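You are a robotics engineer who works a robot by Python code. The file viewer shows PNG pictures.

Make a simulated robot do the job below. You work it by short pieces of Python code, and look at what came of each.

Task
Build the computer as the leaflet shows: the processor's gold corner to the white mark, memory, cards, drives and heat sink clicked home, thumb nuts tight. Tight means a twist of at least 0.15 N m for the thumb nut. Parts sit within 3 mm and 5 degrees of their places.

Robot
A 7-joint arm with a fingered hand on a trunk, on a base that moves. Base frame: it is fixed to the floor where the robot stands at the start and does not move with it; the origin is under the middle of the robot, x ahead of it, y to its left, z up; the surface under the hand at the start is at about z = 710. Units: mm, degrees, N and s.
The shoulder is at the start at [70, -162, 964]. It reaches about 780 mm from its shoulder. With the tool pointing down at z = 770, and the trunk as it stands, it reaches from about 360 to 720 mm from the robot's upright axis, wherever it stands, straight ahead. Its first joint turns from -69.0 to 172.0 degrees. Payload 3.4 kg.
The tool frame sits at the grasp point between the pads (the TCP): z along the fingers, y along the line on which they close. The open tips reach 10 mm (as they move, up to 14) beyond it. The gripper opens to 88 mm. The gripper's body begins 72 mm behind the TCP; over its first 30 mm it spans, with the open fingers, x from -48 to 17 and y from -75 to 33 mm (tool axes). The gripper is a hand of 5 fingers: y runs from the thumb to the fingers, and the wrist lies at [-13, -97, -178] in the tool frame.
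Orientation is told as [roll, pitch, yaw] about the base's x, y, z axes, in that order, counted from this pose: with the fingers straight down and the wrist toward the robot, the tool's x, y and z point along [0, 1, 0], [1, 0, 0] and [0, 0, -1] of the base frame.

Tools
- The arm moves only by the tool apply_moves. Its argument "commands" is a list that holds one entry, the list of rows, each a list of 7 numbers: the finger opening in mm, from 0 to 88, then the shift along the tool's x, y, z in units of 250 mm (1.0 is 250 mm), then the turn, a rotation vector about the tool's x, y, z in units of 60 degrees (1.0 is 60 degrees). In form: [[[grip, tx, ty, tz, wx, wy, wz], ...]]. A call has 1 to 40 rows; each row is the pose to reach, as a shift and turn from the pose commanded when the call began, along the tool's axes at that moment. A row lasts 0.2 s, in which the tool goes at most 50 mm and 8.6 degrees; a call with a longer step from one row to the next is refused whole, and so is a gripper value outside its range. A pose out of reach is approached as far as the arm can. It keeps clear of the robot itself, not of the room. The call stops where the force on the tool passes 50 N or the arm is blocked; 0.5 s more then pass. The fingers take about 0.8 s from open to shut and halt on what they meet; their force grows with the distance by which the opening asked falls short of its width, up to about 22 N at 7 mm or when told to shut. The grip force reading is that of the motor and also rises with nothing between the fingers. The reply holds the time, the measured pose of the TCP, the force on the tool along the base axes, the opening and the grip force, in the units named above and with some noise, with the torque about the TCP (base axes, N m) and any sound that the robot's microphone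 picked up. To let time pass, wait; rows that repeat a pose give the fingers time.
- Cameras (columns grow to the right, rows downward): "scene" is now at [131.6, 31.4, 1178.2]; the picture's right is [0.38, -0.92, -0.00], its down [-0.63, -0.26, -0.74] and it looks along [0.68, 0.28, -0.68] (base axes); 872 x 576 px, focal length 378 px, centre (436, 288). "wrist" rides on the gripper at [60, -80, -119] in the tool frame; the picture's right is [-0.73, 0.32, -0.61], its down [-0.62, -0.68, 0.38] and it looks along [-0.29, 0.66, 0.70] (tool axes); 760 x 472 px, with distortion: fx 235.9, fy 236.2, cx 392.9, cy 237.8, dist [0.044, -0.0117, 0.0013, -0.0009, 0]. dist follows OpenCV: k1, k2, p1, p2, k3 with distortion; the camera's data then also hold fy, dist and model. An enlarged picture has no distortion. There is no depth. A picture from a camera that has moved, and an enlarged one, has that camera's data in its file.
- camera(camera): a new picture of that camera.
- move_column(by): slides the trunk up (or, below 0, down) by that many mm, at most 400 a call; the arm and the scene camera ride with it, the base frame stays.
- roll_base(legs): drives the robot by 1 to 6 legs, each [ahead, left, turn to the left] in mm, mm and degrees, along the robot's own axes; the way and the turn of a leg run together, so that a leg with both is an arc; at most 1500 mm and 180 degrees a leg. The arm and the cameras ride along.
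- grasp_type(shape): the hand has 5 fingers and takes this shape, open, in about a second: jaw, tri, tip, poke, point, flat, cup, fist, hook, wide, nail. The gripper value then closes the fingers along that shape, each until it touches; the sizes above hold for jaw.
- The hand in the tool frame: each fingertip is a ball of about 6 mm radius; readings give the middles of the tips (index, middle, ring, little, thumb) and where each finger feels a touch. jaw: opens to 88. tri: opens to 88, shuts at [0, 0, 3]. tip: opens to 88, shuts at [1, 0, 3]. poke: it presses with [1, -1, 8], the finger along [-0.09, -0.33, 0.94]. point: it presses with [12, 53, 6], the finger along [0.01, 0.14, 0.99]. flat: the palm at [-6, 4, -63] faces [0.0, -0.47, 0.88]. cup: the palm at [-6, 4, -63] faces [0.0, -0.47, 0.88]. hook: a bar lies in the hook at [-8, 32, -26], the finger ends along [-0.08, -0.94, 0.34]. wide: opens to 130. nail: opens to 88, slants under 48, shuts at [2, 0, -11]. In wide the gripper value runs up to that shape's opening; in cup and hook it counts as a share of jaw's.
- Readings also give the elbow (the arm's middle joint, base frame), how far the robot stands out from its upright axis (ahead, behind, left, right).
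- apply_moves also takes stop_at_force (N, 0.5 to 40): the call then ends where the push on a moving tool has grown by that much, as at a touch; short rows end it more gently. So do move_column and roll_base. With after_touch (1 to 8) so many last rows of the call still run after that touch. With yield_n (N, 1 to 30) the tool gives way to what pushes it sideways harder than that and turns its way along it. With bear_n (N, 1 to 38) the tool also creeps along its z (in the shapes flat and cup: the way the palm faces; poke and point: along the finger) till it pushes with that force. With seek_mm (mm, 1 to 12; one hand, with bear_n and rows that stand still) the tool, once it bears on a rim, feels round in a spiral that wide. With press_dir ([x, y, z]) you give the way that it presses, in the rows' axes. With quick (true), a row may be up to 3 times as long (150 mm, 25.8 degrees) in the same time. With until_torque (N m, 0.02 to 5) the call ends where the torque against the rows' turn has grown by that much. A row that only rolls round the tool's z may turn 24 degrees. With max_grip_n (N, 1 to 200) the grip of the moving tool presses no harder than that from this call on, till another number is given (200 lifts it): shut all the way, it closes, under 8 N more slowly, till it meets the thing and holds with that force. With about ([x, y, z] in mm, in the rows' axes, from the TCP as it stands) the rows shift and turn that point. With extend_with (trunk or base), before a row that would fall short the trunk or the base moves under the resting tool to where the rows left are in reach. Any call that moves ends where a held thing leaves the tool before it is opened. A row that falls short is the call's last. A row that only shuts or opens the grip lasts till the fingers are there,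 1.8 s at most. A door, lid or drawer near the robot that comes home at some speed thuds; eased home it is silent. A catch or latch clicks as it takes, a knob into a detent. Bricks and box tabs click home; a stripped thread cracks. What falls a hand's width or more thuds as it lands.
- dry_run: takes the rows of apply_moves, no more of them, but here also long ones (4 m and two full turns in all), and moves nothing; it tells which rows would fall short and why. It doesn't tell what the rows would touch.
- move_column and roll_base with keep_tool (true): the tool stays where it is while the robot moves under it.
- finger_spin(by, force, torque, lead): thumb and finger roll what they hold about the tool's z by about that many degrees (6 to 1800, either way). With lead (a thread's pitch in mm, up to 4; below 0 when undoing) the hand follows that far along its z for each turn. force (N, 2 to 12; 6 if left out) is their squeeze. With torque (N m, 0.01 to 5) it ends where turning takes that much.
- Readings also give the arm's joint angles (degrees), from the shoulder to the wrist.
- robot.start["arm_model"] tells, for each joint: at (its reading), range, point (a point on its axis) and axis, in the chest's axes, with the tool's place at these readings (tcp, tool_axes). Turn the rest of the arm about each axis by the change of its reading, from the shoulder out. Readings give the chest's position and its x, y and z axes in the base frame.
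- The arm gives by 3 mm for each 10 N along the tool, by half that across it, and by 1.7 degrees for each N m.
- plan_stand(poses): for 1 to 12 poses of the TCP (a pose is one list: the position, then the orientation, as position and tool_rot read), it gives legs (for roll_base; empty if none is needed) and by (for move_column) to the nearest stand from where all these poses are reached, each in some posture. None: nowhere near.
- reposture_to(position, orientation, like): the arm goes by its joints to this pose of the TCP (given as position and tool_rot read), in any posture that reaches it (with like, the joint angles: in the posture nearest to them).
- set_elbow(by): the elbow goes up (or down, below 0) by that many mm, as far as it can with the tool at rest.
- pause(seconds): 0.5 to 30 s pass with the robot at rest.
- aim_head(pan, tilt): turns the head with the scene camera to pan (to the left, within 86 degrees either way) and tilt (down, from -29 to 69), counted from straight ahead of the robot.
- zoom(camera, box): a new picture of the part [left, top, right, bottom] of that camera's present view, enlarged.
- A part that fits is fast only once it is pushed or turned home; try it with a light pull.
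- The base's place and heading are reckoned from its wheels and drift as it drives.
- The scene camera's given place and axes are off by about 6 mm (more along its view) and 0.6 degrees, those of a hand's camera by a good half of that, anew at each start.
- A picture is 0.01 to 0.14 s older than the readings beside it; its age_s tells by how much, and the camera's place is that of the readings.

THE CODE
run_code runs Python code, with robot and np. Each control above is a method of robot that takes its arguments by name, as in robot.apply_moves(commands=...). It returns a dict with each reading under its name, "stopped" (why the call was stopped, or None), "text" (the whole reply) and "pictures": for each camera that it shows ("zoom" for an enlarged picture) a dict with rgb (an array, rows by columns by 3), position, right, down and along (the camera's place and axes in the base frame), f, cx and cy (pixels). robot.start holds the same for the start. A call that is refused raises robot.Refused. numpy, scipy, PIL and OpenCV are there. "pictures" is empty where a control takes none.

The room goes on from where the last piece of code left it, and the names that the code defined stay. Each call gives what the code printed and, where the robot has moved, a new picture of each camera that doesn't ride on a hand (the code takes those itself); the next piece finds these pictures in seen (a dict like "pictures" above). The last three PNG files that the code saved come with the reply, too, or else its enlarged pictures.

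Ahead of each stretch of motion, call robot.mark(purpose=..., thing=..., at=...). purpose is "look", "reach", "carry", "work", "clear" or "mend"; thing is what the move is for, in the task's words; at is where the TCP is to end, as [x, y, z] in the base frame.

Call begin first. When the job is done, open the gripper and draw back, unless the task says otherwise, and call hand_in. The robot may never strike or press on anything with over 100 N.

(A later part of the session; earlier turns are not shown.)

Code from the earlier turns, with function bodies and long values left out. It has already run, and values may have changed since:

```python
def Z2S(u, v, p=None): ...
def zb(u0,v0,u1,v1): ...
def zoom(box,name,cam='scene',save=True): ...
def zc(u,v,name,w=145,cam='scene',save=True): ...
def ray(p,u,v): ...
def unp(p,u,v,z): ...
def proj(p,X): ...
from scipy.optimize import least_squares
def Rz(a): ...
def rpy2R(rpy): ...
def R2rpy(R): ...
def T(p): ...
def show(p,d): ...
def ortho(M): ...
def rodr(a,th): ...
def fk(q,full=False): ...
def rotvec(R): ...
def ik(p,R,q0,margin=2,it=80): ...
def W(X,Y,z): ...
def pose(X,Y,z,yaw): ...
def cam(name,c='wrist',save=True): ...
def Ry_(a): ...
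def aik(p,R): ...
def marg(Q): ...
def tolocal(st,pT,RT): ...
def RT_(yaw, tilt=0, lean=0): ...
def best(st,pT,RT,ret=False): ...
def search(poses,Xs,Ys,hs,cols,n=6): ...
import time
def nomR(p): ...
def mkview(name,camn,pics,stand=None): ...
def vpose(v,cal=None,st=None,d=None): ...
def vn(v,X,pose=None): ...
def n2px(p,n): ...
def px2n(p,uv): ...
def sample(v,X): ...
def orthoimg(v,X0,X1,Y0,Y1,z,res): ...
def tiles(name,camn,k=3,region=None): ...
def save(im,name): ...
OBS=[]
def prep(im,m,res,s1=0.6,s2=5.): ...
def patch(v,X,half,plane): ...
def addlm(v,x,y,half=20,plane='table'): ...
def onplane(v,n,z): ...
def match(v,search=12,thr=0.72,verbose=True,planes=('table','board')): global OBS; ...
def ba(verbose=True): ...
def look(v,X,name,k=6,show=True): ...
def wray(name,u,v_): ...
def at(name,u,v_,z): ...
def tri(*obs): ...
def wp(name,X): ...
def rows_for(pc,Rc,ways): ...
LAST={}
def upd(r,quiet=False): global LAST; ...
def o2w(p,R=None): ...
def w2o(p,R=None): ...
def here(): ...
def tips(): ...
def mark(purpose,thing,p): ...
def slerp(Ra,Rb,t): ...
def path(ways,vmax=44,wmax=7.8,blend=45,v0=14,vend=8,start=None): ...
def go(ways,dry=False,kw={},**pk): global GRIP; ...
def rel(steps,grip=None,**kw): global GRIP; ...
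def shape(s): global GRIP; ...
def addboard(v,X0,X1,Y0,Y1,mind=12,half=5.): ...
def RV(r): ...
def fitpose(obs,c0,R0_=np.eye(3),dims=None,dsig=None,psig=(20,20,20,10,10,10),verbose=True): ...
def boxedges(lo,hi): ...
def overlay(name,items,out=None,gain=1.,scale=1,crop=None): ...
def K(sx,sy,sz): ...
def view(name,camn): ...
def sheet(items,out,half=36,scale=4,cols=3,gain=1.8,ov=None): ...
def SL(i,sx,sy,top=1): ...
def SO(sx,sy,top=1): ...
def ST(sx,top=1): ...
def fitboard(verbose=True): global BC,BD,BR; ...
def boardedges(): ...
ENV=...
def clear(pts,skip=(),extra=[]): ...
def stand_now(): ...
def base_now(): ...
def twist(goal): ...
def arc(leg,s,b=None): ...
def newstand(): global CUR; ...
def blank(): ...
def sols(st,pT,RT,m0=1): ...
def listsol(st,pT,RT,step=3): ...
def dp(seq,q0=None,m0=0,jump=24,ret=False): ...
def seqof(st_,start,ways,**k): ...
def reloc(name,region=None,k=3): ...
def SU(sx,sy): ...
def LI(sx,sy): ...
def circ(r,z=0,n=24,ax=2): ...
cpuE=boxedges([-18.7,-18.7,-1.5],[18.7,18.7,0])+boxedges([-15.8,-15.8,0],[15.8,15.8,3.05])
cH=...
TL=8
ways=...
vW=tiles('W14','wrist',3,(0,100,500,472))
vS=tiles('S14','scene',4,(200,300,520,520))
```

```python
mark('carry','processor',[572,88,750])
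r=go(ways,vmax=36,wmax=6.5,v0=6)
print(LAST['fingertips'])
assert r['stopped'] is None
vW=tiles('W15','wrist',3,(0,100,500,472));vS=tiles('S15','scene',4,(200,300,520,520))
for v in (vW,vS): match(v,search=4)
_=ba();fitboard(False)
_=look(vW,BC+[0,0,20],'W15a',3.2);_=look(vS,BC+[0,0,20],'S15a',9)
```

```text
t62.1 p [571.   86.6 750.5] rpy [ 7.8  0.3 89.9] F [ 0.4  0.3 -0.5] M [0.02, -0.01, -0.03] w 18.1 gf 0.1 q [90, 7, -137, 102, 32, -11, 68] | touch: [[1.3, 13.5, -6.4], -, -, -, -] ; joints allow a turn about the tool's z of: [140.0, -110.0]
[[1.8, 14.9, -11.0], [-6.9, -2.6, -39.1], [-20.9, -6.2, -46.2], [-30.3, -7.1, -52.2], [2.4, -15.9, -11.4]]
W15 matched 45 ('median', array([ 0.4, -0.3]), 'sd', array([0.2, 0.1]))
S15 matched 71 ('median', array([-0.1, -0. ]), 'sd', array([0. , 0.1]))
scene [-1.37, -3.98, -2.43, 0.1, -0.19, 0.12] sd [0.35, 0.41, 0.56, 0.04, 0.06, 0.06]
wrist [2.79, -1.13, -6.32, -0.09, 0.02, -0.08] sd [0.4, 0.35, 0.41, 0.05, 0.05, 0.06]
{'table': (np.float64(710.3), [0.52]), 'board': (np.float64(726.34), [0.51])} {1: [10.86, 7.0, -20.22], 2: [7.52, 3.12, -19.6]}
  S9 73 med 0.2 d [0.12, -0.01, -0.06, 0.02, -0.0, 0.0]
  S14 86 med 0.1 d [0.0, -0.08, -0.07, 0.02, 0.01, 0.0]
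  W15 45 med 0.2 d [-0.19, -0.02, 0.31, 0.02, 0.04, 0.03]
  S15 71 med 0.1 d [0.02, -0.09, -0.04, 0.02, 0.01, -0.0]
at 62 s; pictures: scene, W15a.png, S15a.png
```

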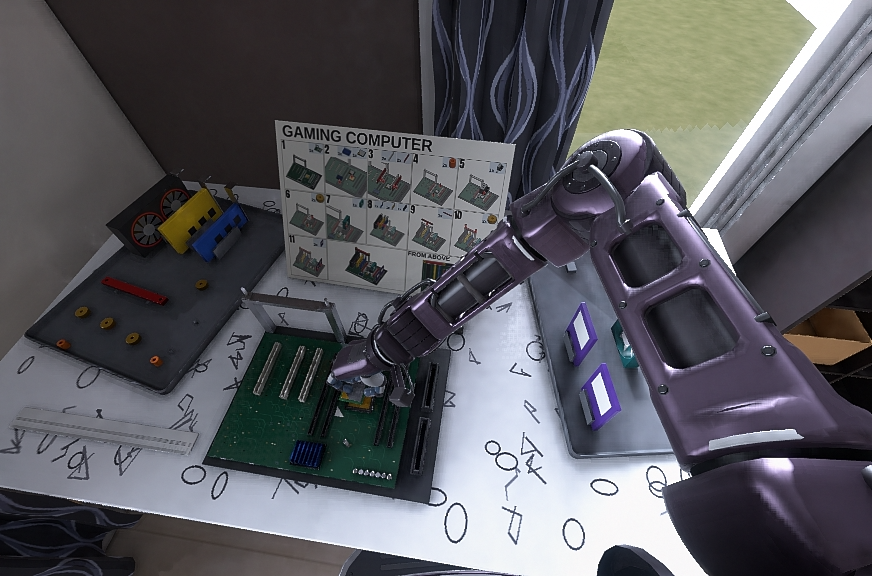

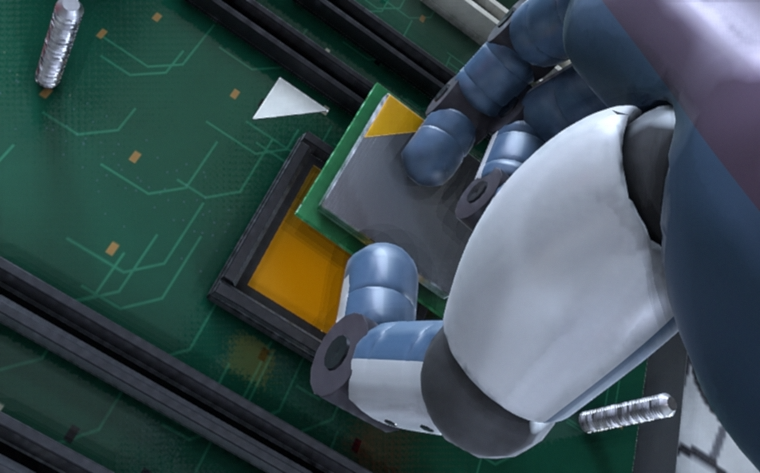

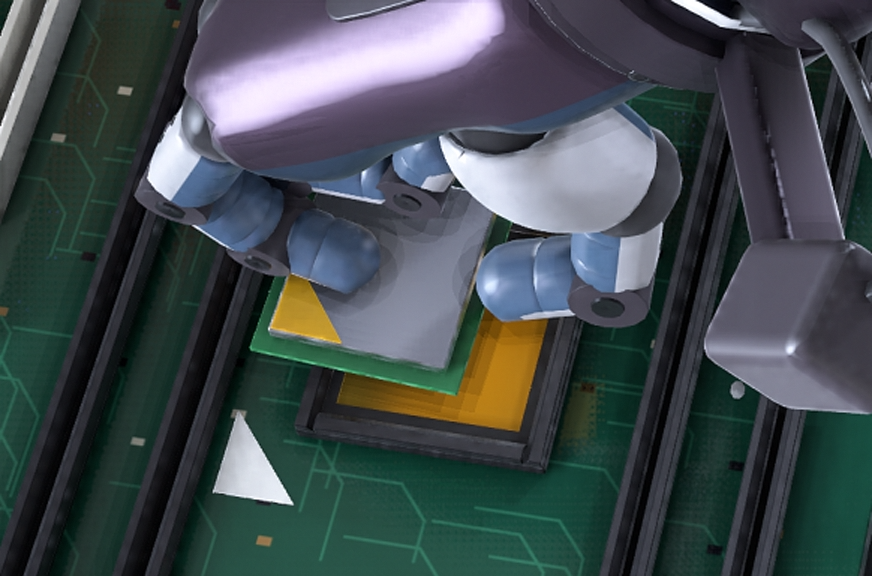

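```python
def fitpose(obs,c0,R0_=np.eye(3),dims=None,dsig=None,psig=(20,20,20,10,10,10),verbose=True):
    """obs: (pic,u,v,pt) or (pic,u,v,pt,pt2) for a point on a line"""
    d0=np.array(dims if dims is not None else [],float);ds=np.array(dsig if dsig is not None else [1e-3]*len(d0),float)
    rs=[wray(*o[:3]) for o in obs];c0=np.array(c0,float)
    def res(x):
        R=RV(x[3:6])@R0_;out=[]
        g=lambda m:m(x[6:]) if callable(m) else np.array(m,float)
        for o,(C,d) in zip(obs,rs):
            y=c0+x[:3]+R@g(o[3])-C;s=(0.1+4e-4*(y@d))
            if len(o)==4: out+=list((y-d*(y@d))/s)
            else:
                n=np.cross(R@(g(o[4])-g(o[3])),d);out+=[y@n/np.linalg.norm(n)/s,0,0]
        return np.r_[out,x[:6]/psig,(x[6:]-d0)/ds]
    s=least_squares(res,np.r_[np.zeros(6),d0],loss='soft_l1');x=s.x
    sd=np.sqrt(np.diag(np.linalg.inv(s.jac.T@s.jac)))
    if verbose: print('c',c0+x[:3],'rot',np.round(x[3:6],2).tolist(),'dims',x[6:],'sd',np.round(sd,2).tolist(),'res',np.round(np.linalg.norm(s.fun[:3*len(obs)].reshape(-1,3),axis=1),1))
    return c0+x[:3],RV(x[3:6])@R0_,x[6:]
cH,RH,_=fitpose([('W15a',376,82,SU(-1,1)),('W15a',295,214,SU(-1,-1)),('W15a',388,93,LI(-1,1)),('W15a',319,207,LI(-1,-1)),('W15a',442,296,LI(-1,-1),LI(1,-1)),('W15a',440,315,SU(-1,-1),SU(1,-1)),('S15a',250,347,SU(-1,1)),('S15a',458,390,SU(-1,-1)),('S15a',269,330,LI(-1,1)),('S15a',445,367,LI(-1,-1)),('S15a',510,223,SU(-1,-1),SU(1,-1)),('S15a',493,216,LI(-1,-1),LI(1,-1)),('S15a',273,280,SU(-1,1),SU(1,1))],[571,94,757],np.eye(3),dims=[37.4,31.6,3.05],dsig=[.1,.1,.1])
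print('index ball',(tri(('W15a',430,158),('S15a',349,261))[:3]-cH)@RH,'thumb ball',(tri(('W15a',382,275),('S15a',513,283))[:3]-cH)@RH,(tips()[[0,4]]-cH)@RH)
print('gold pad',tri(('W15a',247,284),('S15a',521,431),('S8sock',513,410)),at('S8sock',310,378,728.7),at('S8sock',564,210,728.7),BC)
it=[(cH,RH,cpuE),(BC,BR,boardedges())]
overlay('W15a',it,'a',gain=1.4,scale=2,crop=(180,60,560,380));overlay('S15a',it,'b',gain=1.4,scale=2,crop=(200,170,640,490))
```

```text
c [570.3  95.9 754.3] rot [4.91, 0.66, -2.29] dims [37.4 31.6  3. ] sd [0.14, 0.28, 0.6, 0.66, 1.37, 0.35, 0.11, 0.1, 0.1] res [1.  0.6 0.5 1.  2.3 1.4 0.9 2.3 0.4 1.2 0.3 0.1 0.3]
index ball [-2.3  5.2  8.2] thumb ball [ -1.6 -24.4  12.6] [[ -0.2   6.6   6.7]
 [  0.4 -24.1  10. ]]
gold pad [552.9  70.4 731.2   0.1] [553.8 105.2 728.7] [587.7  71.2 728.7] [570.4  88.  726.3]
at 62 s; pictures: a.png, b.png
```

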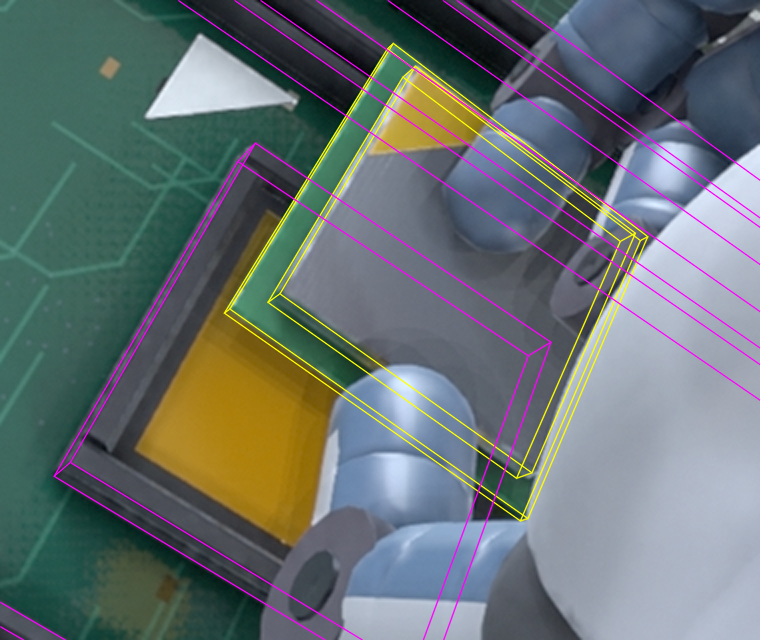

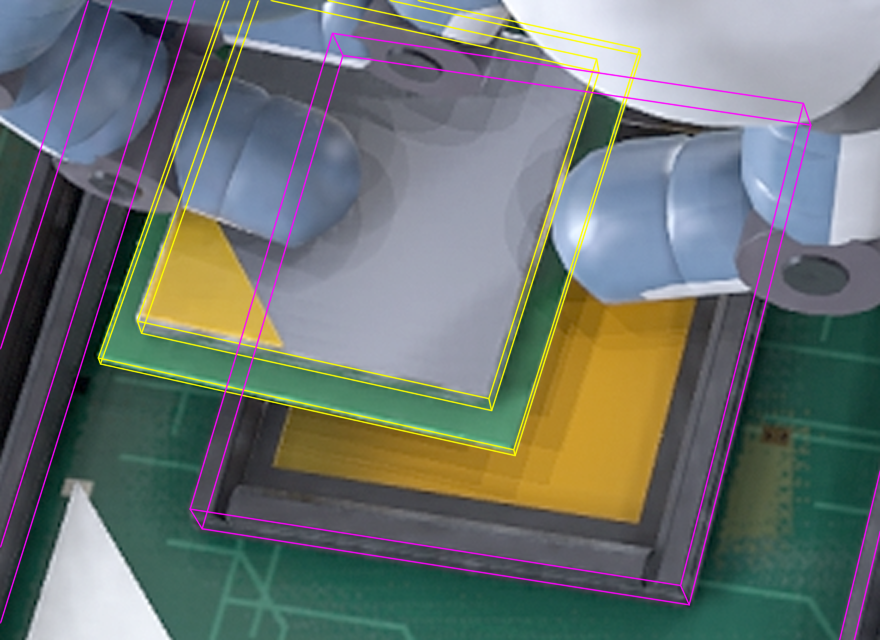

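```python
for z in (728.5,729.5,730.5): print(z,np.mean([at('b1',u,v,z) for u,v in [(335,244),(454,250),(438,337),(315,331)]],0),BC)
def held(c,R):
    p,Rt=here();return Rt.T@(c-p),Rt.T@R
def toolfor(h,c,R):
    Rt=R@h[1].T;return c-Rt@h[0],Rt
H=held(cH,RH)
pt,Rt=toolfor(H,np.array([BC[0],BC[1],738.5]),BR@RV([1.0,0,0]));print(pt,R2rpy(Rt))
mark('carry','processor',pt-[0,0,7])
go([(pt,Rt)],vend=4)
p,R=here();print('cpu',p+R@H[0])
e=pt-p
rel([[e[0],e[1],-1.5*i] for i in range(1,9)],stop_at_force=2)
p,R=here();print('cpu',p+R@H[0])
vW=view('W16','wrist');vS=view('S16','scene')
_=look(vW,BC+[0,0,8],'W16a',4);_=look(vS,BC+[0,0,8],'S16a',11)
```

```text
728.5 [571.5  88.4 728.5] [570.4  88.  726.3]
729.5 [570.5  88.2 729.5] [570.4  88.  726.3]
730.5 [569.5  87.9 730.5] [570.4  88.  726.3]
[571.2  78.7 735.3] [ 7.2  4.2 92. ]
t63.7 p [570.8  79.9 733.9] rpy [ 7.   3.9 92.4] F [-0.1  0.1 -0.5] M [0.01, -0.01, -0.04] w 17.2 gf 0.0 q [91, 2, -142, 99, 34, -9, 68] | touch: [[1.5, 14.5, -5.0], -, -, -, -] ; joints allow a turn about the tool's z of: [130.0, -10.0]
cpu [570.   89.1 737.2]
t65.8 p [569.5  79.6 726.9] rpy [ 7.1  3.8 92.4] F [-0.1  1.4  2.8] M [-0.02, 0.03, 0.03] w 18.5 gf 0.0 q [90, 3, -141, 98, 34, -9, 67] | touch: [[1.3, 14.8, -7.2], -, -, -, -] ; joints allow a turn about the tool's z of: [130.0, -10.0] ; stopped in row 7: the force on the tool changed by as much as was asked; the commanded pose now lies on the row's line, as far along as the tool got
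cpu [568.7  88.8 730.2]
at 66 s; pictures: scene, W16a.png, S16a.png
```

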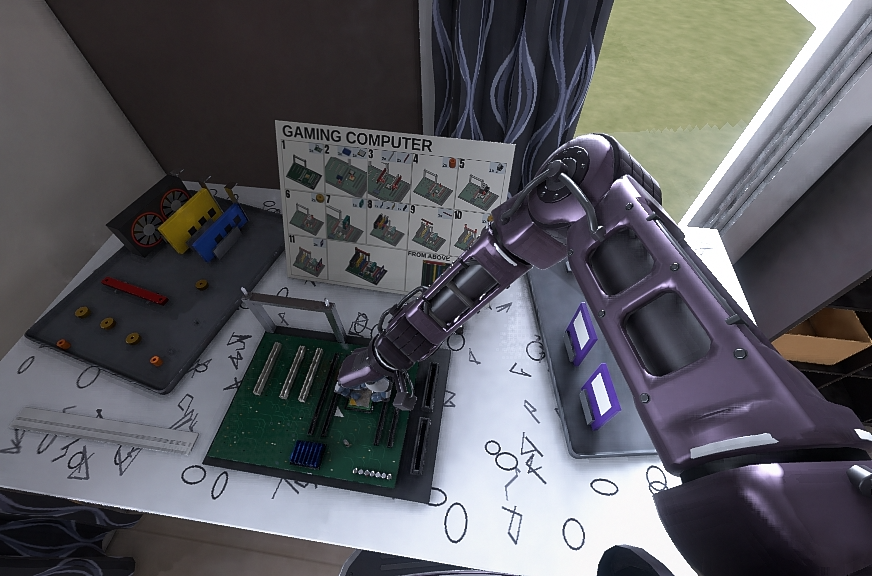

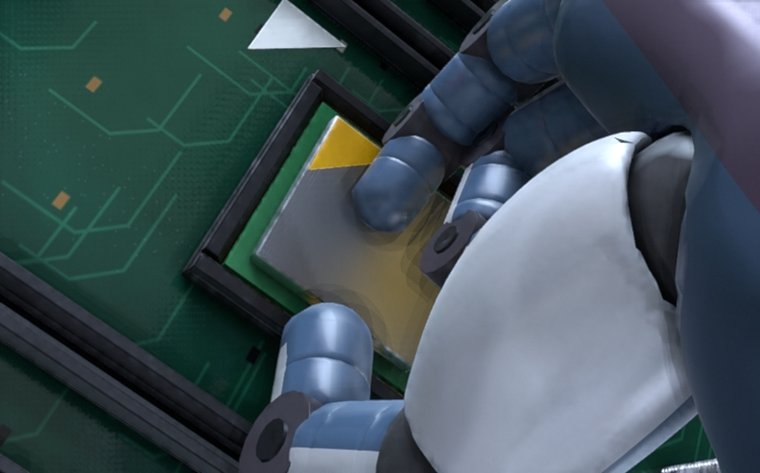

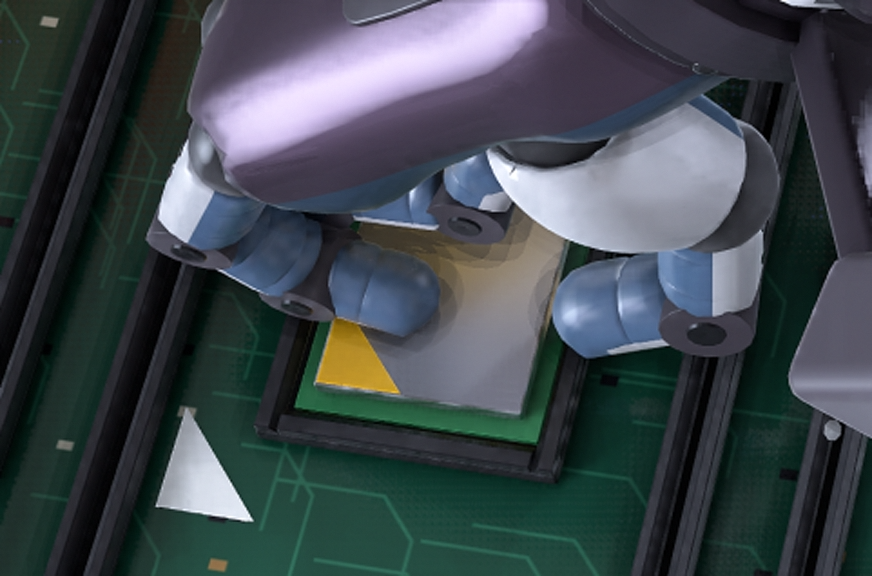

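```python
mark('clear','processor',here()[0]+[0,5,0])
rel([[0,0,0],[0,0,0],[0,0,0.3],[0,0,0.6]],grip=[25,32,39,46])
print(LAST['fingertips'])
vW=view('W17','wrist');vS=view('S17','scene')
_=look(vW,BC+[0,0,8],'W17a',4);_=look(vS,BC+[0,0,8],'S17a',11)
```

```text
t67.9 p [569.7  80.  726.9] rpy [ 7.2  3.8 92.4] F [ 1.  -0.5  2.6] M [-0.08, -0.01, 0.01] w 49.7 gf 0.1 q [90, 2, -142, 98, 34, -9, 67] | touch: [-, -, -, -, [-3.7, -28.3, -3.7]] ; joints allow a turn about the tool's z of: [130.0, -10.0]
[[-1.1, 37.6, -9.5], [-6.9, -2.6, -39.1], [-20.9, -6.2, -46.2], [-30.3, -7.1, -52.2], [-0.1, -29.5, -10.9]]
at 68 s; pictures: scene, W17a.png, S17a.png
```

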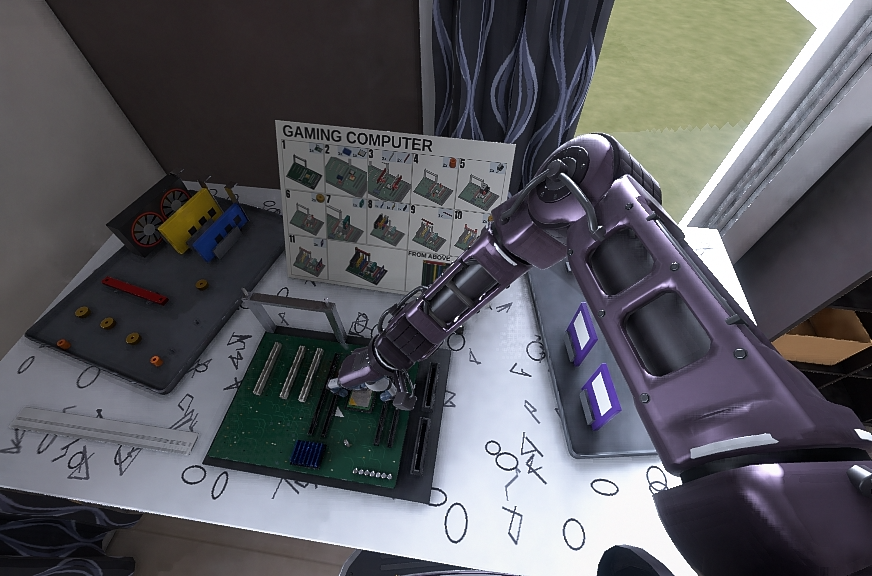

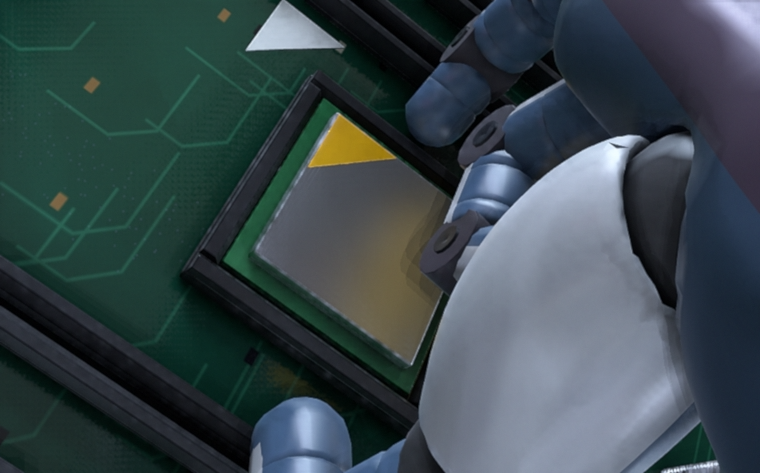

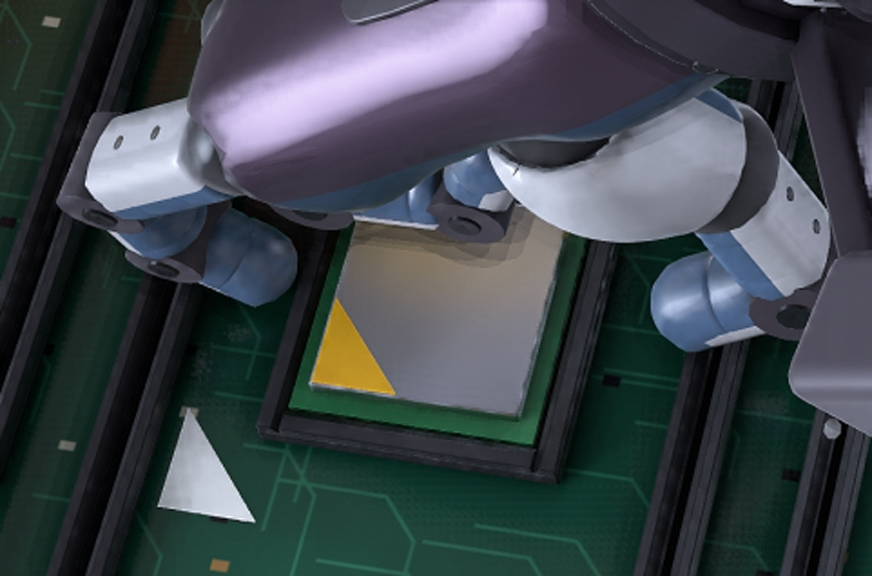

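```python
p0,R0h=here()
mark('clear','processor',[560,20,830])
go([(p0+[0,0,40],R0h),([560,20,830],RT_(85,-8))])
vW=tiles('W18','wrist',3,(0,100,500,472));vS=view('S18','scene');_=look(vS,BC,'S18a',11);_=look(vS,BC,'S18b',3,False)
for v in (vW,vS): match(v,search=4)
_=ba(False);fitboard(False)
_=look(vW,BC,'W18a',6)
# memory in the tray
def MK(sx,sy,z): return lambda d:np.array([sx*d[0]/2,sy*d[1]/2,[0,-d[2],-d[2]-d[3]][z]])
MEM={}
clicks={1:[('S8mem',215,120,MK(1,1,0)),('S8mem',233,120,MK(1,-1,0)),('S8mem',364,432,MK(-1,-1,0)),('S8mem',344,433,MK(-1,1,0)),('S8mem',180,179,MK(1,1,1)),('S8mem',304,485,MK(-1,1,1)),('r1',379,116,MK(1,1,0)),('r1',563,302,MK(-1,-1,0)),('r1',547,304,MK(-1,1,0)),('r1',352,183,MK(1,1,1))],
2:[('S8mem',334,115,MK(1,1,0)),('S8mem',352,115,MK(1,-1,0)),('S8mem',496,427,MK(-1,-1,0)),('S8mem',476,428,MK(-1,1,0)),('S8mem',297,174,MK(1,1,1)),('r1',481,110,MK(1,1,0)),('wm',390,37,MK(1,1,0))],
3:[('S8mem',454,111,MK(1,1,0)),('S8mem',471,111,MK(1,-1,0)),('S8mem',628,421,MK(-1,-1,0)),('S8mem',608,422,MK(-1,1,0)),('S8mem',413,169,MK(1,1,1)),('S8mem',561,474,MK(-1,1,1)),('r1',586,101,MK(1,1,0)),('r1',794,283,MK(-1,-1,0)),('wm',470,90,MK(1,1,0)),('wm',513,316,MK(-1,-1,0))],
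4:[('S8mem',573,106,MK(1,1,0)),('S8mem',590,106,MK(1,-1,0)),('S8mem',760,415,MK(-1,-1,0)),('S8mem',740,416,MK(-1,1,0)),('S8mem',528,164,MK(1,1,1)),('r1',684,97,MK(1,1,0)),('wm',543,139,MK(1,1,0))]}
for i in clicks: MEM[i]=fitpose(clicks[i],[888+9*(i-1),-343-42*(i-1),750],Rz(11),dims=[133,7,29,5],dsig=[1,.5,2,.1],psig=(20,20,20,.01,.01,4))
```

```text
t69.6 p [561.6  19.1 829.7] rpy [-8.   0.  84.7] F [0.1 0.8 0.4] M [-0.02, -0.02, -0.01] w 45.8 gf 0.1 q [96, 22, -130, 133, 22, -45, 69] | joints allow a turn about the tool's z of: [30.0, -40.0]
W18 matched 56 ('median', array([-1.1, -0.4]), 'sd', array([0.3, 0.3]))
S18 matched 75 ('median', array([-0.2,  0.1]), 'sd', array([0.1, 0.1]))
c [ 889.3 -348.2  750.7] rot [0.0, -0.0, 0.07] dims [132.3   6.8  30.    5. ] sd [0.78, 0.44, 0.7, 0.01, 0.01, 0.21, 0.46, 0.37, 0.55, 0.1] res [1.1 0.3 0.3 1.3 3.  1.  2.2 1.5 0.6 2.2]
c [ 899.5 -390.8  748.4] rot [0.0, -0.0, 0.14] dims [133.2   6.8  31.    5. ] sd [0.83, 0.47, 0.77, 0.01, 0.01, 0.22, 0.55, 0.37, 0.81, 0.1] res [0.8 0.2 0.4 0.4 1.5 1.4 0.6]
c [ 905.9 -431.   750.4] rot [0.0, 0.0, 0.03] dims [131.9   6.5  30.3   5. ] sd [0.77, 0.44, 0.65, 0.01, 0.01, 0.2, 0.47, 0.38, 0.63, 0.1] res [0.4 0.7 0.6 0.8 2.5 0.6 1.7 0.5 1.6 1. ]
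c [ 915.8 -473.5  748.8] rot [0.0, -0.0, 0.15] dims [132.8   6.7  30.7   5. ] sd [0.99, 0.67, 0.92, 0.01, 0.01, 0.24, 0.57, 0.4, 0.86, 0.1] res [0.9 0.5 0.3 0.3 1.9 1.1 1. ]
at 70 s; pictures: scene, S18a.png, W18a.png
```

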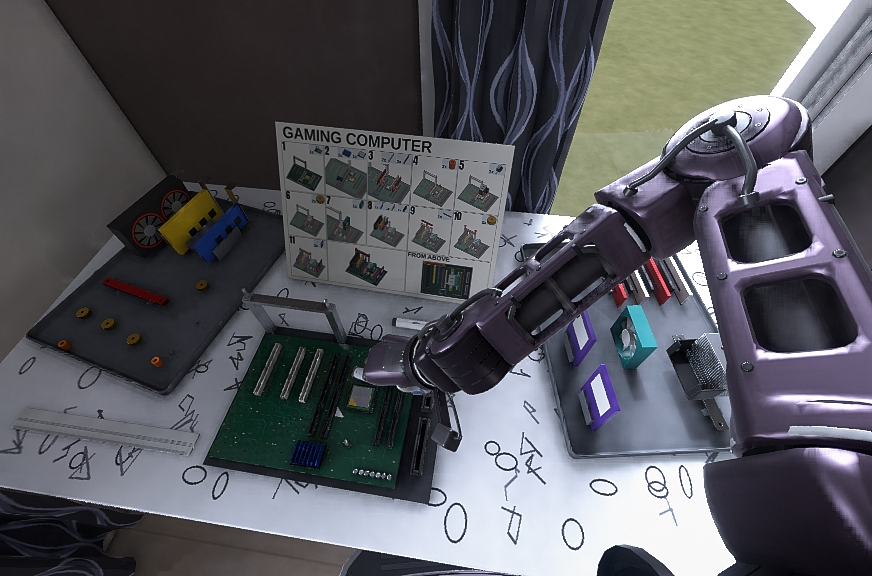

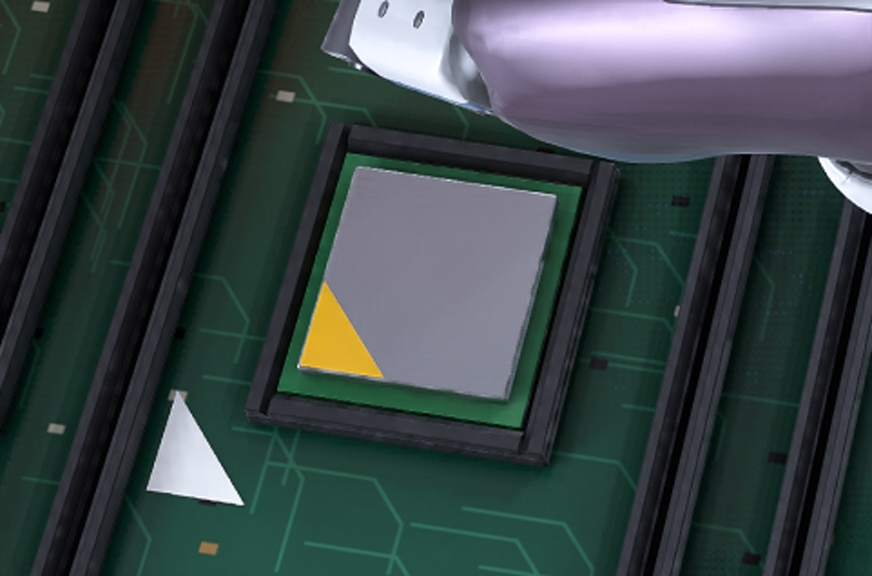

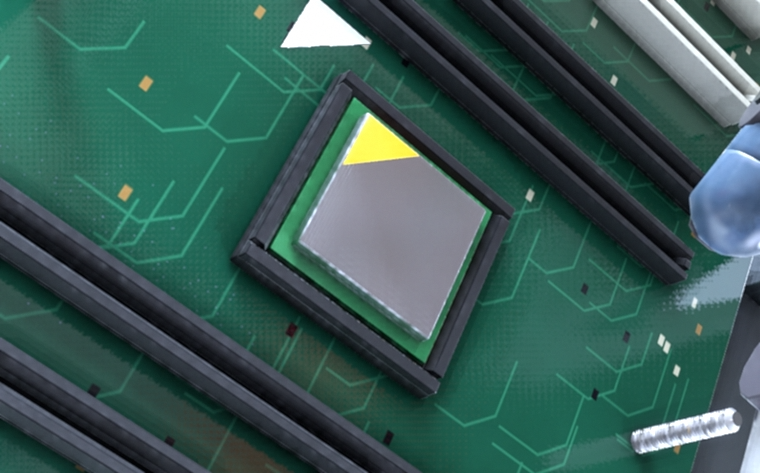

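```python
cL,RL,_=fitpose([('S18a',298,368,LI(-1,1)),('S18a',507,400,LI(-1,-1)),('S18a',557,196,LI(1,-1)),('S18a',357,167,LI(1,1)),('W18a',366,113,LI(-1,1)),('W18a',298,243,LI(-1,-1)),('W18a',426,339,LI(1,-1)),('W18a',487,209,LI(1,1))],BC+[0,0,4],BR,dims=[37.4,31.6,3.05],dsig=[.1,.3,.01]);print(BC)
MC={i:np.array([890+8.15*(i-1),-348.6-41.45*(i-1),749.7]) for i in (1,2,3,4)}
for i in MC: ENV['m%d'%i]=([MC[i][0],MC[i][1],714],11.1,[134,7,36])
qn=np.array(LAST['joint angles']);pl,Rl=tolocal(stand_now(),*here());print(stand_now())
res=[];t=time.time()
for tl in (-12,-16):
  R1=RT_(101,tl);R2=RT_(90,tl)
  for st_ in [(X,Y,h,c) for X in (247,) for Y in (-430,-400,-370,-340) for h in (35,42,49,56) for c in (110,140,170)]:
    if best(st_,MC[4],R1)<5 or best(st_,[570,151,760],R2)<5: continue
    p0=Rz(st_[2])@pl+[st_[0],st_[1],964.3+st_[3]];Rr=Rz(st_[2])@Rl
    w=[([780,-200,880],R1),(MC[1]+[0,0,80],R1),(MC[1],R1),(MC[4]+[0,0,60],R1),(MC[4],R1),(MC[4]+[0,0,90],R1),([860,-240,860],RT_(97,tl)),([600,0,840],R2),([570,25,760],R2),([570,151,760],R2)]
    res.append((round(float(dp(seqof(st_,(p0,Rr),w,blend=5),qn)),1),tl,st_))
for tl in (-12,-16): print(sorted([r for r in res if r[1]==tl],reverse=True)[:8])
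blank()
```

```text
c [570.2  88.  730.5] rot [1.64, -0.28, 0.69] dims [37.4 31.6  3.1] sd [0.27, 0.35, 0.6, 0.91, 0.86, 0.38, 0.1, 0.19, 0.01] res [0.7 0.3 0.4 0.6 1.3 1.  1.3 0.9]
[570.5  87.8 726.2]
(np.float64(243.01109145390296), np.float64(-94.36484392575814), np.float64(12.481681924409667), np.float64(174.0))
[(10.8, -12, (247, -340, 35, 140)), (10.8, -12, (247, -340, 35, 110)), (10.8, -12, (247, -370, 42, 170)), (10.6, -12, (247, -370, 42, 140)), (10.3, -12, (247, -340, 42, 170)), (10.2, -12, (247, -370, 42, 110)), (9.9, -12, (247, -340, 42, 140)), (9.8, -12, (247, -400, 49, 140))]
[(10.8, -16, (247, -340, 35, 140)), (10.8, -16, (247, -340, 35, 110)), (10.8, -16, (247, -370, 42, 170)), (10.4, -16, (247, -370, 42, 140)), (10.0, -16, (247, -340, 42, 170)), (10.0, -16, (247, -370, 42, 110)), (9.7, -16, (247, -340, 42, 140)), (9.6, -16, (247, -400, 49, 140))]
at 70 s; pictures: n.png
```

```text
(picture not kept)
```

```python
TL=-15;R1=RT_(101.1,TL);R2=RT_(89.75,TL)
st_=(247,-360,40,174);print([int(best(st_,*x)) for x in [(MC[4],R1),(MC[1],R1),([570,151,760],R2),([570,25,760],R2)]])
leg=twist([246,-360,40]);print(leg)
mark('reach','memory',[487,-114,830])
r=robot.roll_base(legs=[leg]);newstand();upd(r)
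shape('tri')
vS=reloc('S19',(0,150,872,576))
ways=[([720,-170,870],RT_(92,TL),50),(MC[1]+[-20,10,95],R1,30),(MC[1]+[0,0,30],R1,26)]
print(clear(path(ways)));go(ways+[(MC[1]-[0,0,3],R1)],dry=True);blank()
```

```text
[20, 36, 11, 31]
[-115.41249033569035, -244.12002942481976, 27.518318075590333]
t71.9 p [ 476.5 -112.7  830.1] rpy [ -7.7   0.  112.8] F [-0.1 -0.8  0. ] M [-0.02, -0.02, -0.01] w 45.9 gf 0.0 q [96, 22, -130, 133, 22, -45, 69] | 
t72.8 p [ 476.4 -112.5  830. ] rpy [ -7.7   0.  112.8] F [-0.3  0.2  0. ] M [0.02, -0.02, -0.02] w 85.3 gf 0.1 q [96, 22, -130, 133, 22, -45, 69] | 
[[5.1, 48.4, 2.6], [-7.5, 48.5, 4.5], [-21.3, -5.5, -46.1], [-30.3, -7.1, -52.2], [0.3, -50.0, 2.0]]
S19 matched 14 ('median', array([-2.6,  3. ]), 'sd', array([2.1, 0.5]))
S19 matched 72 ('median', array([0., 0.]), 'sd', array([0. , 0.1]))
scene [-1.44, -3.95, -2.28, 0.1, -0.18, 0.14] sd [0.32, 0.39, 0.55, 0.04, 0.05, 0.05]
wrist [2.83, -1.01, -6.31, -0.12, 0.04, -0.06] sd [0.39, 0.32, 0.39, 0.05, 0.04, 0.05]
{'table': (np.float64(710.21), [0.49]), 'board': (np.float64(726.22), [0.49])} {2: [7.56, 3.05, -19.62], 3: [11.14, 3.29, -20.03]}
  S15 71 med 0.1 d [0.01, -0.08, -0.01, 0.01, 0.01, -0.01]
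  W18 56 med 0.3 d [0.36, 0.01, -0.37, -0.07, 0.06, 0.02]
  S18 75 med 0.2 d [0.03, -0.06, -0.09, 0.01, 0.0, -0.0]
  S19 72 med 0.1 d [0.0, 0.01, 0.01, -0.0, -0.02, 0.0]
base [ 252.  -361.8   40.3] tool [ 479.1 -115.6  830. ] [ -7.7   0.  112.4]
{'m1': (20, 12), 'm2': (26, 12)}
16 rows: every row is in reach
at 73 s; pictures: scene, n.png
```

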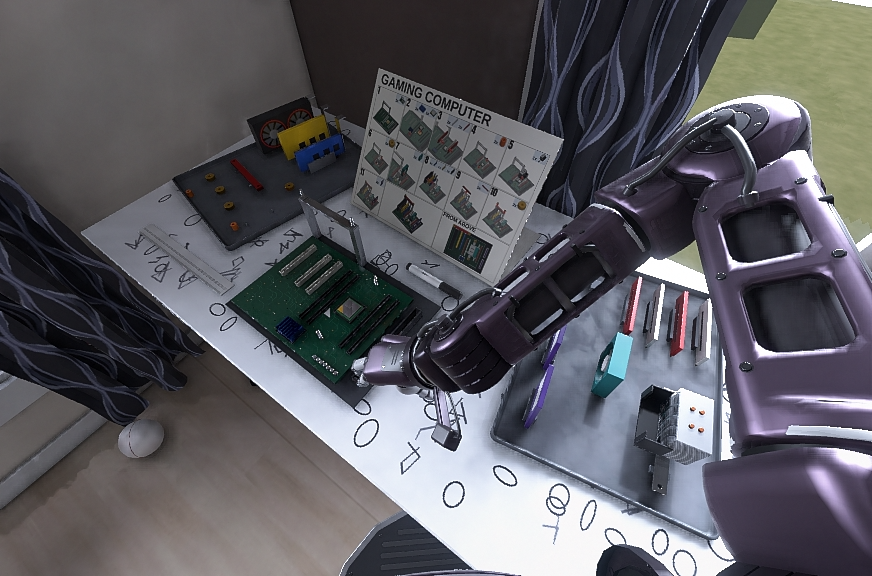

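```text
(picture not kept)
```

```python
for n,x in dict(mem=[900,-410,735],fan=[737,-356,755],cool=[700,-470,770],cool2=[640,-480,740],d2=[613,-284,765]).items(): look(vS,x,'S19'+n,6,False)
mark('reach','memory',MC[1]+[0,0,30])
go(ways);print(LAST['fingertips'])
vW=tiles('W20','wrist',3,(0,0,500,472));match(vW,search=4);_=ba(False)
_=look(vW,MC[1]+[-20,0,0],'W20a',2,False)
memE=boxedges([-66.5,-3.4,-30],[66.5,3.4,0])+boxedges([-66.5,-.8,-35],[66.5,.8,-30])
overlay('W20a',[(MC[i],Rz(11.1),memE) for i in (1,2)],'a');save(vW['pics'][0]['rgb'],'b')
```

```text
t77.0 p [ 889.8 -348.2  780.7] rpy [-15.2   0.1 100.9] F [-0.4  0.   0.2] M [-0.02, 0.02, -0.01] w 25.5 gf 0.0 q [76, 69, -109, 70, 143, -35, -99] | joints allow a turn about the tool's z of: [50.0, -100.0]
[[6.9, 19.2, 2.5], [-7.1, 19.7, 3.8], [-21.7, -6.0, -45.5], [-30.3, -7.1, -52.2], [-0.3, -19.2, 3.4]]
W20 matched 3 ('median', array([-2.9,  3.8]), 'sd', array([0.6, 1.3]))
at 77 s; pictures: scene, a.png, b.png
```

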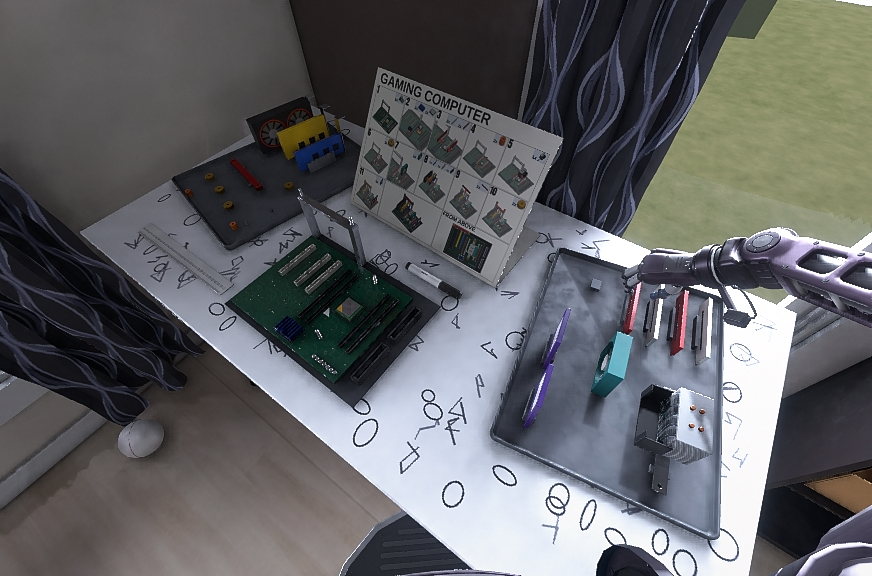

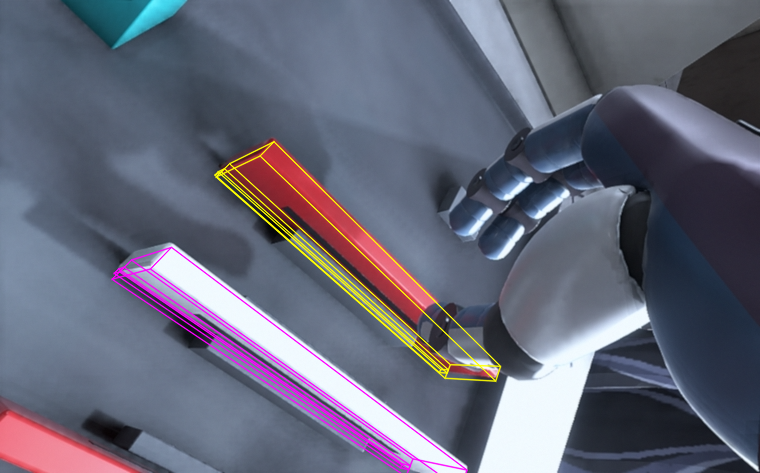

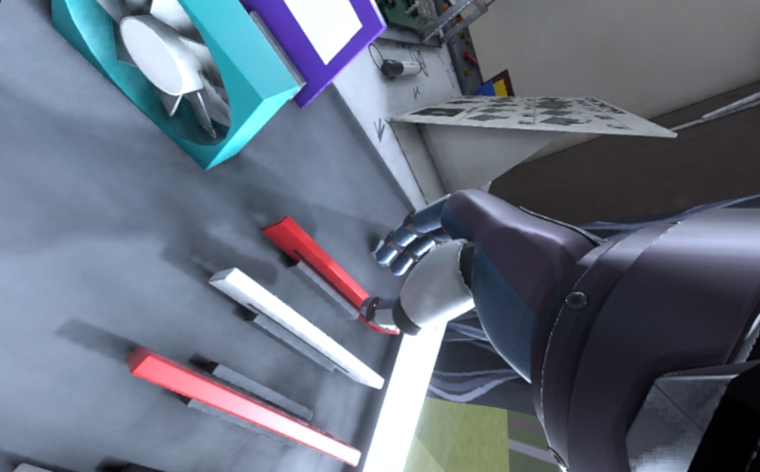

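```python
OBS=[o for o in OBS if o[0]!='W20'];vW['d']=np.zeros(6);_=ba(False);fitboard(False)
def memfit(pic,i,cl): return fitpose([(pic,)+c for c in cl],MC[i],Rz(11.1),dims=[133,6.8,30,5],dsig=[.01]*4,psig=(3,3,.7,.01,.01,.3))
_=look(vW,MC[1]+[-65,-13,-10],'W20b',4)
overlay('W20b',[(MC[i],Rz(11.1),memE) for i in (1,2)],'W20b')
tg=MC[1]+[0,0,-5.3]-R1@[0,0,3]
mark('reach','memory',tg)
go([(tg,R1,24)],vend=5)
rel([[0,0,0]],grip=0,max_grip_n=200)
print(LAST['fingertips'],tg)
vW=view('W21','wrist');vS=view('S21','scene');_=look(vW,MC[1]+[-20,0,-5],'W21a',2);_=look(vS,MC[1]+[0,0,10],'S21a',8)
```

```text
t78.0 p [ 891.  -347.8  748.2] rpy [-15.    0.1 101.5] F [ 0.8  0.4 -0.3] M [0.01, 0.02, 0.02] w 24.5 gf 0.0 q [64, 66, -99, 64, 144, -36, -105] | joints allow a turn about the tool's z of: [70.0, -60.0]
t79.3 p [ 890.  -345.9  748.3] rpy [-15.    0.1 101.5] F [-0.7  2.1 -0.3] M [0.04, 0.03, 0.04] w 2.6 gf 22.2 q [64, 66, -99, 64, 144, -36, -105] | mean force: [-0.45, 0.54, -0.08] ; touch: [[8.0, 2.8, 3.8], [-8.7, 1.6, 2.9], -, -, [0.1, -4.1, 1.6]] ; joints allow a turn about the tool's z of: [70.0, -60.0]
[[7.5, 5.9, 3.2], [-9.3, 6.0, 2.9], [-20.9, -5.7, -48.5], [-30.3, -6.3, -52.9], [-0.2, -8.0, 1.8]] [ 889.2 -348.7  747.3]
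at 79 s; pictures: scene, W20b.png, W21a.png, S21a.png
```

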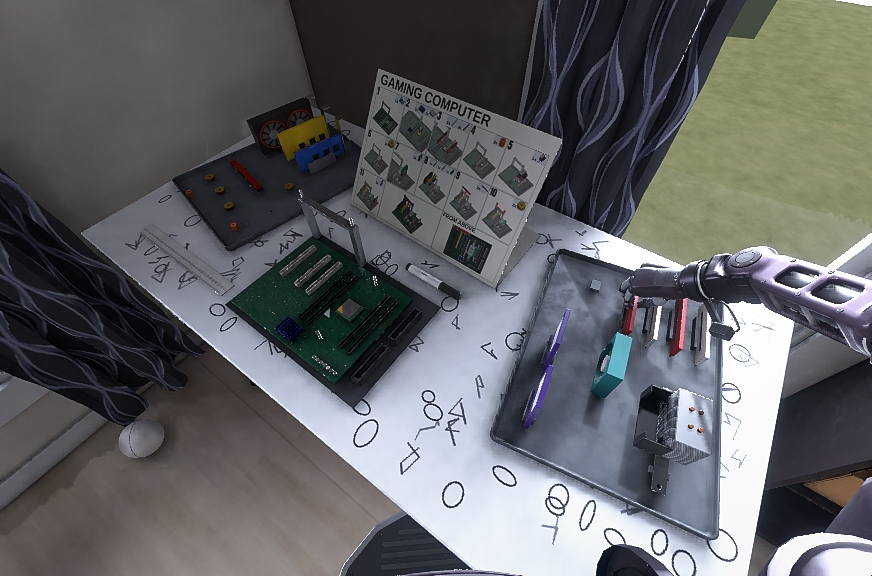

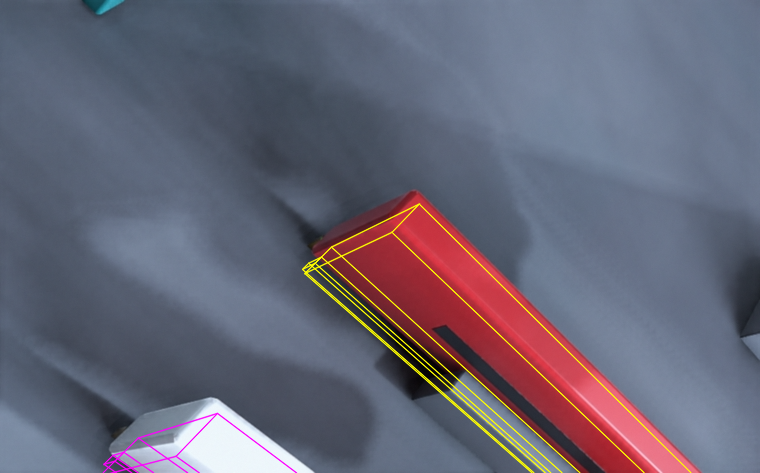

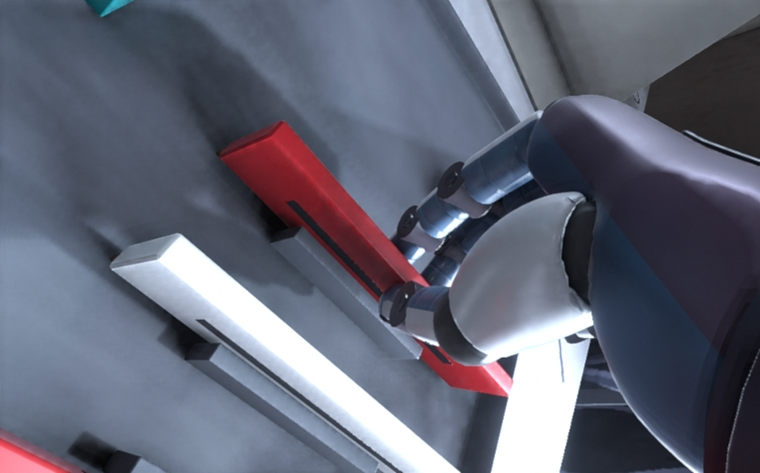

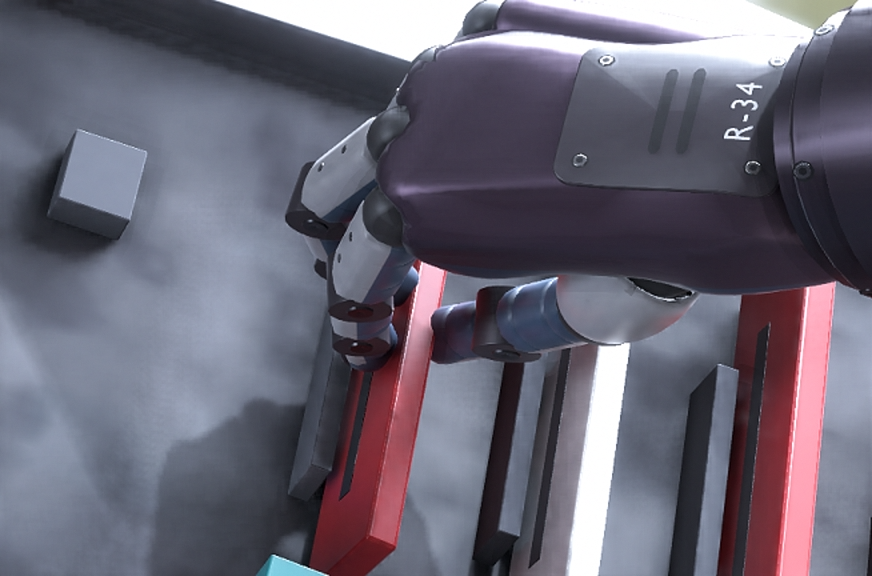

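```python
p,R=here()
for n,a,b in [('index DIP',(364,346),(408,221)),('index PIP',(360,310),(451,180)),('thumb DIP',(508,351),(398,306))]:
    x=tri(('S21a',)+a,('W21a',)+b);print(n,(x[:3]-p)@R,x[3])
def slotpos(i): return BC+BR@[0,[BD[4],BD[3],-BD[3],-BD[4]][i-1],BD[2]]
print([slotpos(i) for i in (1,2,3,4)])
ways=[(p+[0,0,40],R),([860,-290,865],RT_(99,TL)),([740,-130,875],RT_(93,TL)),(slotpos(3)+[10,-15,95],R2),(slotpos(3)+[0,0,45],R2)]
stick=[([x*np.cos(np.radians(15))+z*np.sin(np.radians(15)),0,-x*np.sin(np.radians(15))+z*np.cos(np.radians(15))],6) for x in (-66,-33,0,33,66) for z in (30,)]
print(np.array([R@s[0] for s in stick]))
print(clear(path(ways),skip=('m1',),extra=stick));go(ways,dry=True);blank()
```

```text
index DIP [15.9  9.1 -9.9] 0.2242659333137777
index PIP [ 16.9  16.4 -29.5] 0.1904070524562571
thumb DIP [  7.7 -19.5 -13. ] 0.7908469866804075
[array([570.7, 150.7, 732.8]), array([570.7, 129.7, 732.8]), array([570.3,  45.8, 732.8]), array([570.3,  24.9, 732.8])]
[[ 64.7  13.1 -30. ]
 [ 32.4   6.5 -30. ]
 [  0.   -0.1 -30. ]
 [-32.3  -6.6 -30. ]
 [-64.7 -13.2 -30. ]]
{'m2': (20, 12), 'fan': (29, 18), 'd1': (20, 18), 'leaf1': (23, 14), 'leaf2': (31, 14)}
17 rows: every row is in reach
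at 79 s; pictures: scene, n.png
```

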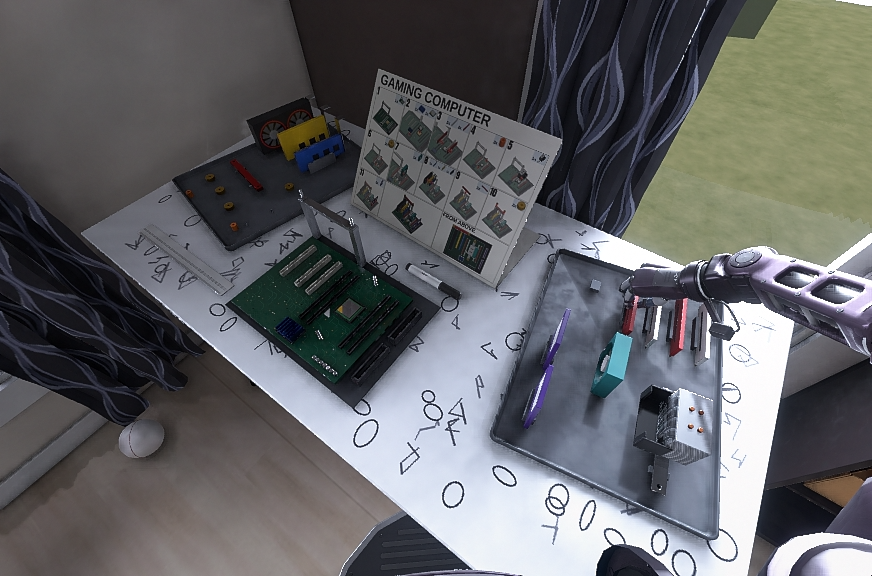

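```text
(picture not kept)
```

```python
def memcarry(i,slot,dry=False):
    p,R=here();s=slotpos(slot)
    ways=[(p+[0,0,45],R),([p[0]-20,max(p[1]+40,-400),868],RT_(100,TL)),([790,-215,878],RT_(96,TL)),([600,s[1]-70,835],R2),(s+[0,0,72],R2),(s+[0,0,44],R2)]
    c=clear(path(ways),skip=('m%d'%i,),extra=stick);print(c)
    assert min([v[0] for v in c.values()]+[99])>8
    mark('carry','memory',s+[0,0,28])
    r=go(ways,dry=dry);ENV.pop('m%d'%i,None);return r
def memlook(n,slot):
    global vW,vS
    vW=tiles('W%d'%n,'wrist',3,(0,100,500,472));vS=tiles('S%d'%n,'scene',4,(220,230,440,400))
    for v in (vW,vS): match(v,search=4)
    _=ba(False);fitboard(False);print('d',np.round(vW['d'],2),np.round(vS['d'],2))
    s=slotpos(slot)
    look(vW,s+[-60,0,20],'W%da'%n,4.5,False);look(vW,s+[50,0,20],'W%db'%n,6,False);look(vS,s+[0,0,20],'S%da'%n,7,False)
memcarry(1,1);memlook(22,1)
p,R=here();c0=p+R@[0,-1,0]+[0,0,1.6];Rm=R@R2.T@BR
it=[(c0,Rm,memE),(BC,BR,boardedges())]
for n in ('W22a','W22b','S22a'): overlay(n,[],n,gain=1.5)
```

```text
{'m2': (20, 12), 'fan': (34, 18), 'd1': (28, 18), 'leaf2': (33, 14), 'leaf1': (18, 14), 'rail': (15, 14)}
t83.6 p [570.9 150.4 779.2] rpy [-14.9  -0.1  89.6] F [-0.6  0.   0.1] M [-0.04, 0.01, 0.01] w 0.9 gf 21.7 q [69, -10, -96, 50, 45, -44, 24] | touch: [[5.6, 3.0, 4.1], [-6.6, 2.4, 2.8], -, -, [-0.8, -3.7, 2.5]] ; joints allow a turn about the tool's z of: [40.0, -20.0]
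W22 matched 47 ('median', array([ 0.2, -0.9]), 'sd', array([0.3, 0.4]))
S22 matched 60 ('median', array([ 0.2, -0.2]), 'sd', array([0.1, 0.1]))
d [ 0.1 -0.1  0.5  0.1 -0.1 -0. ] [ 0.1  0.1 -0.3 -0.   0.   0. ]
at 84 s; pictures: scene, W22a.png, W22b.png, S22a.png
```

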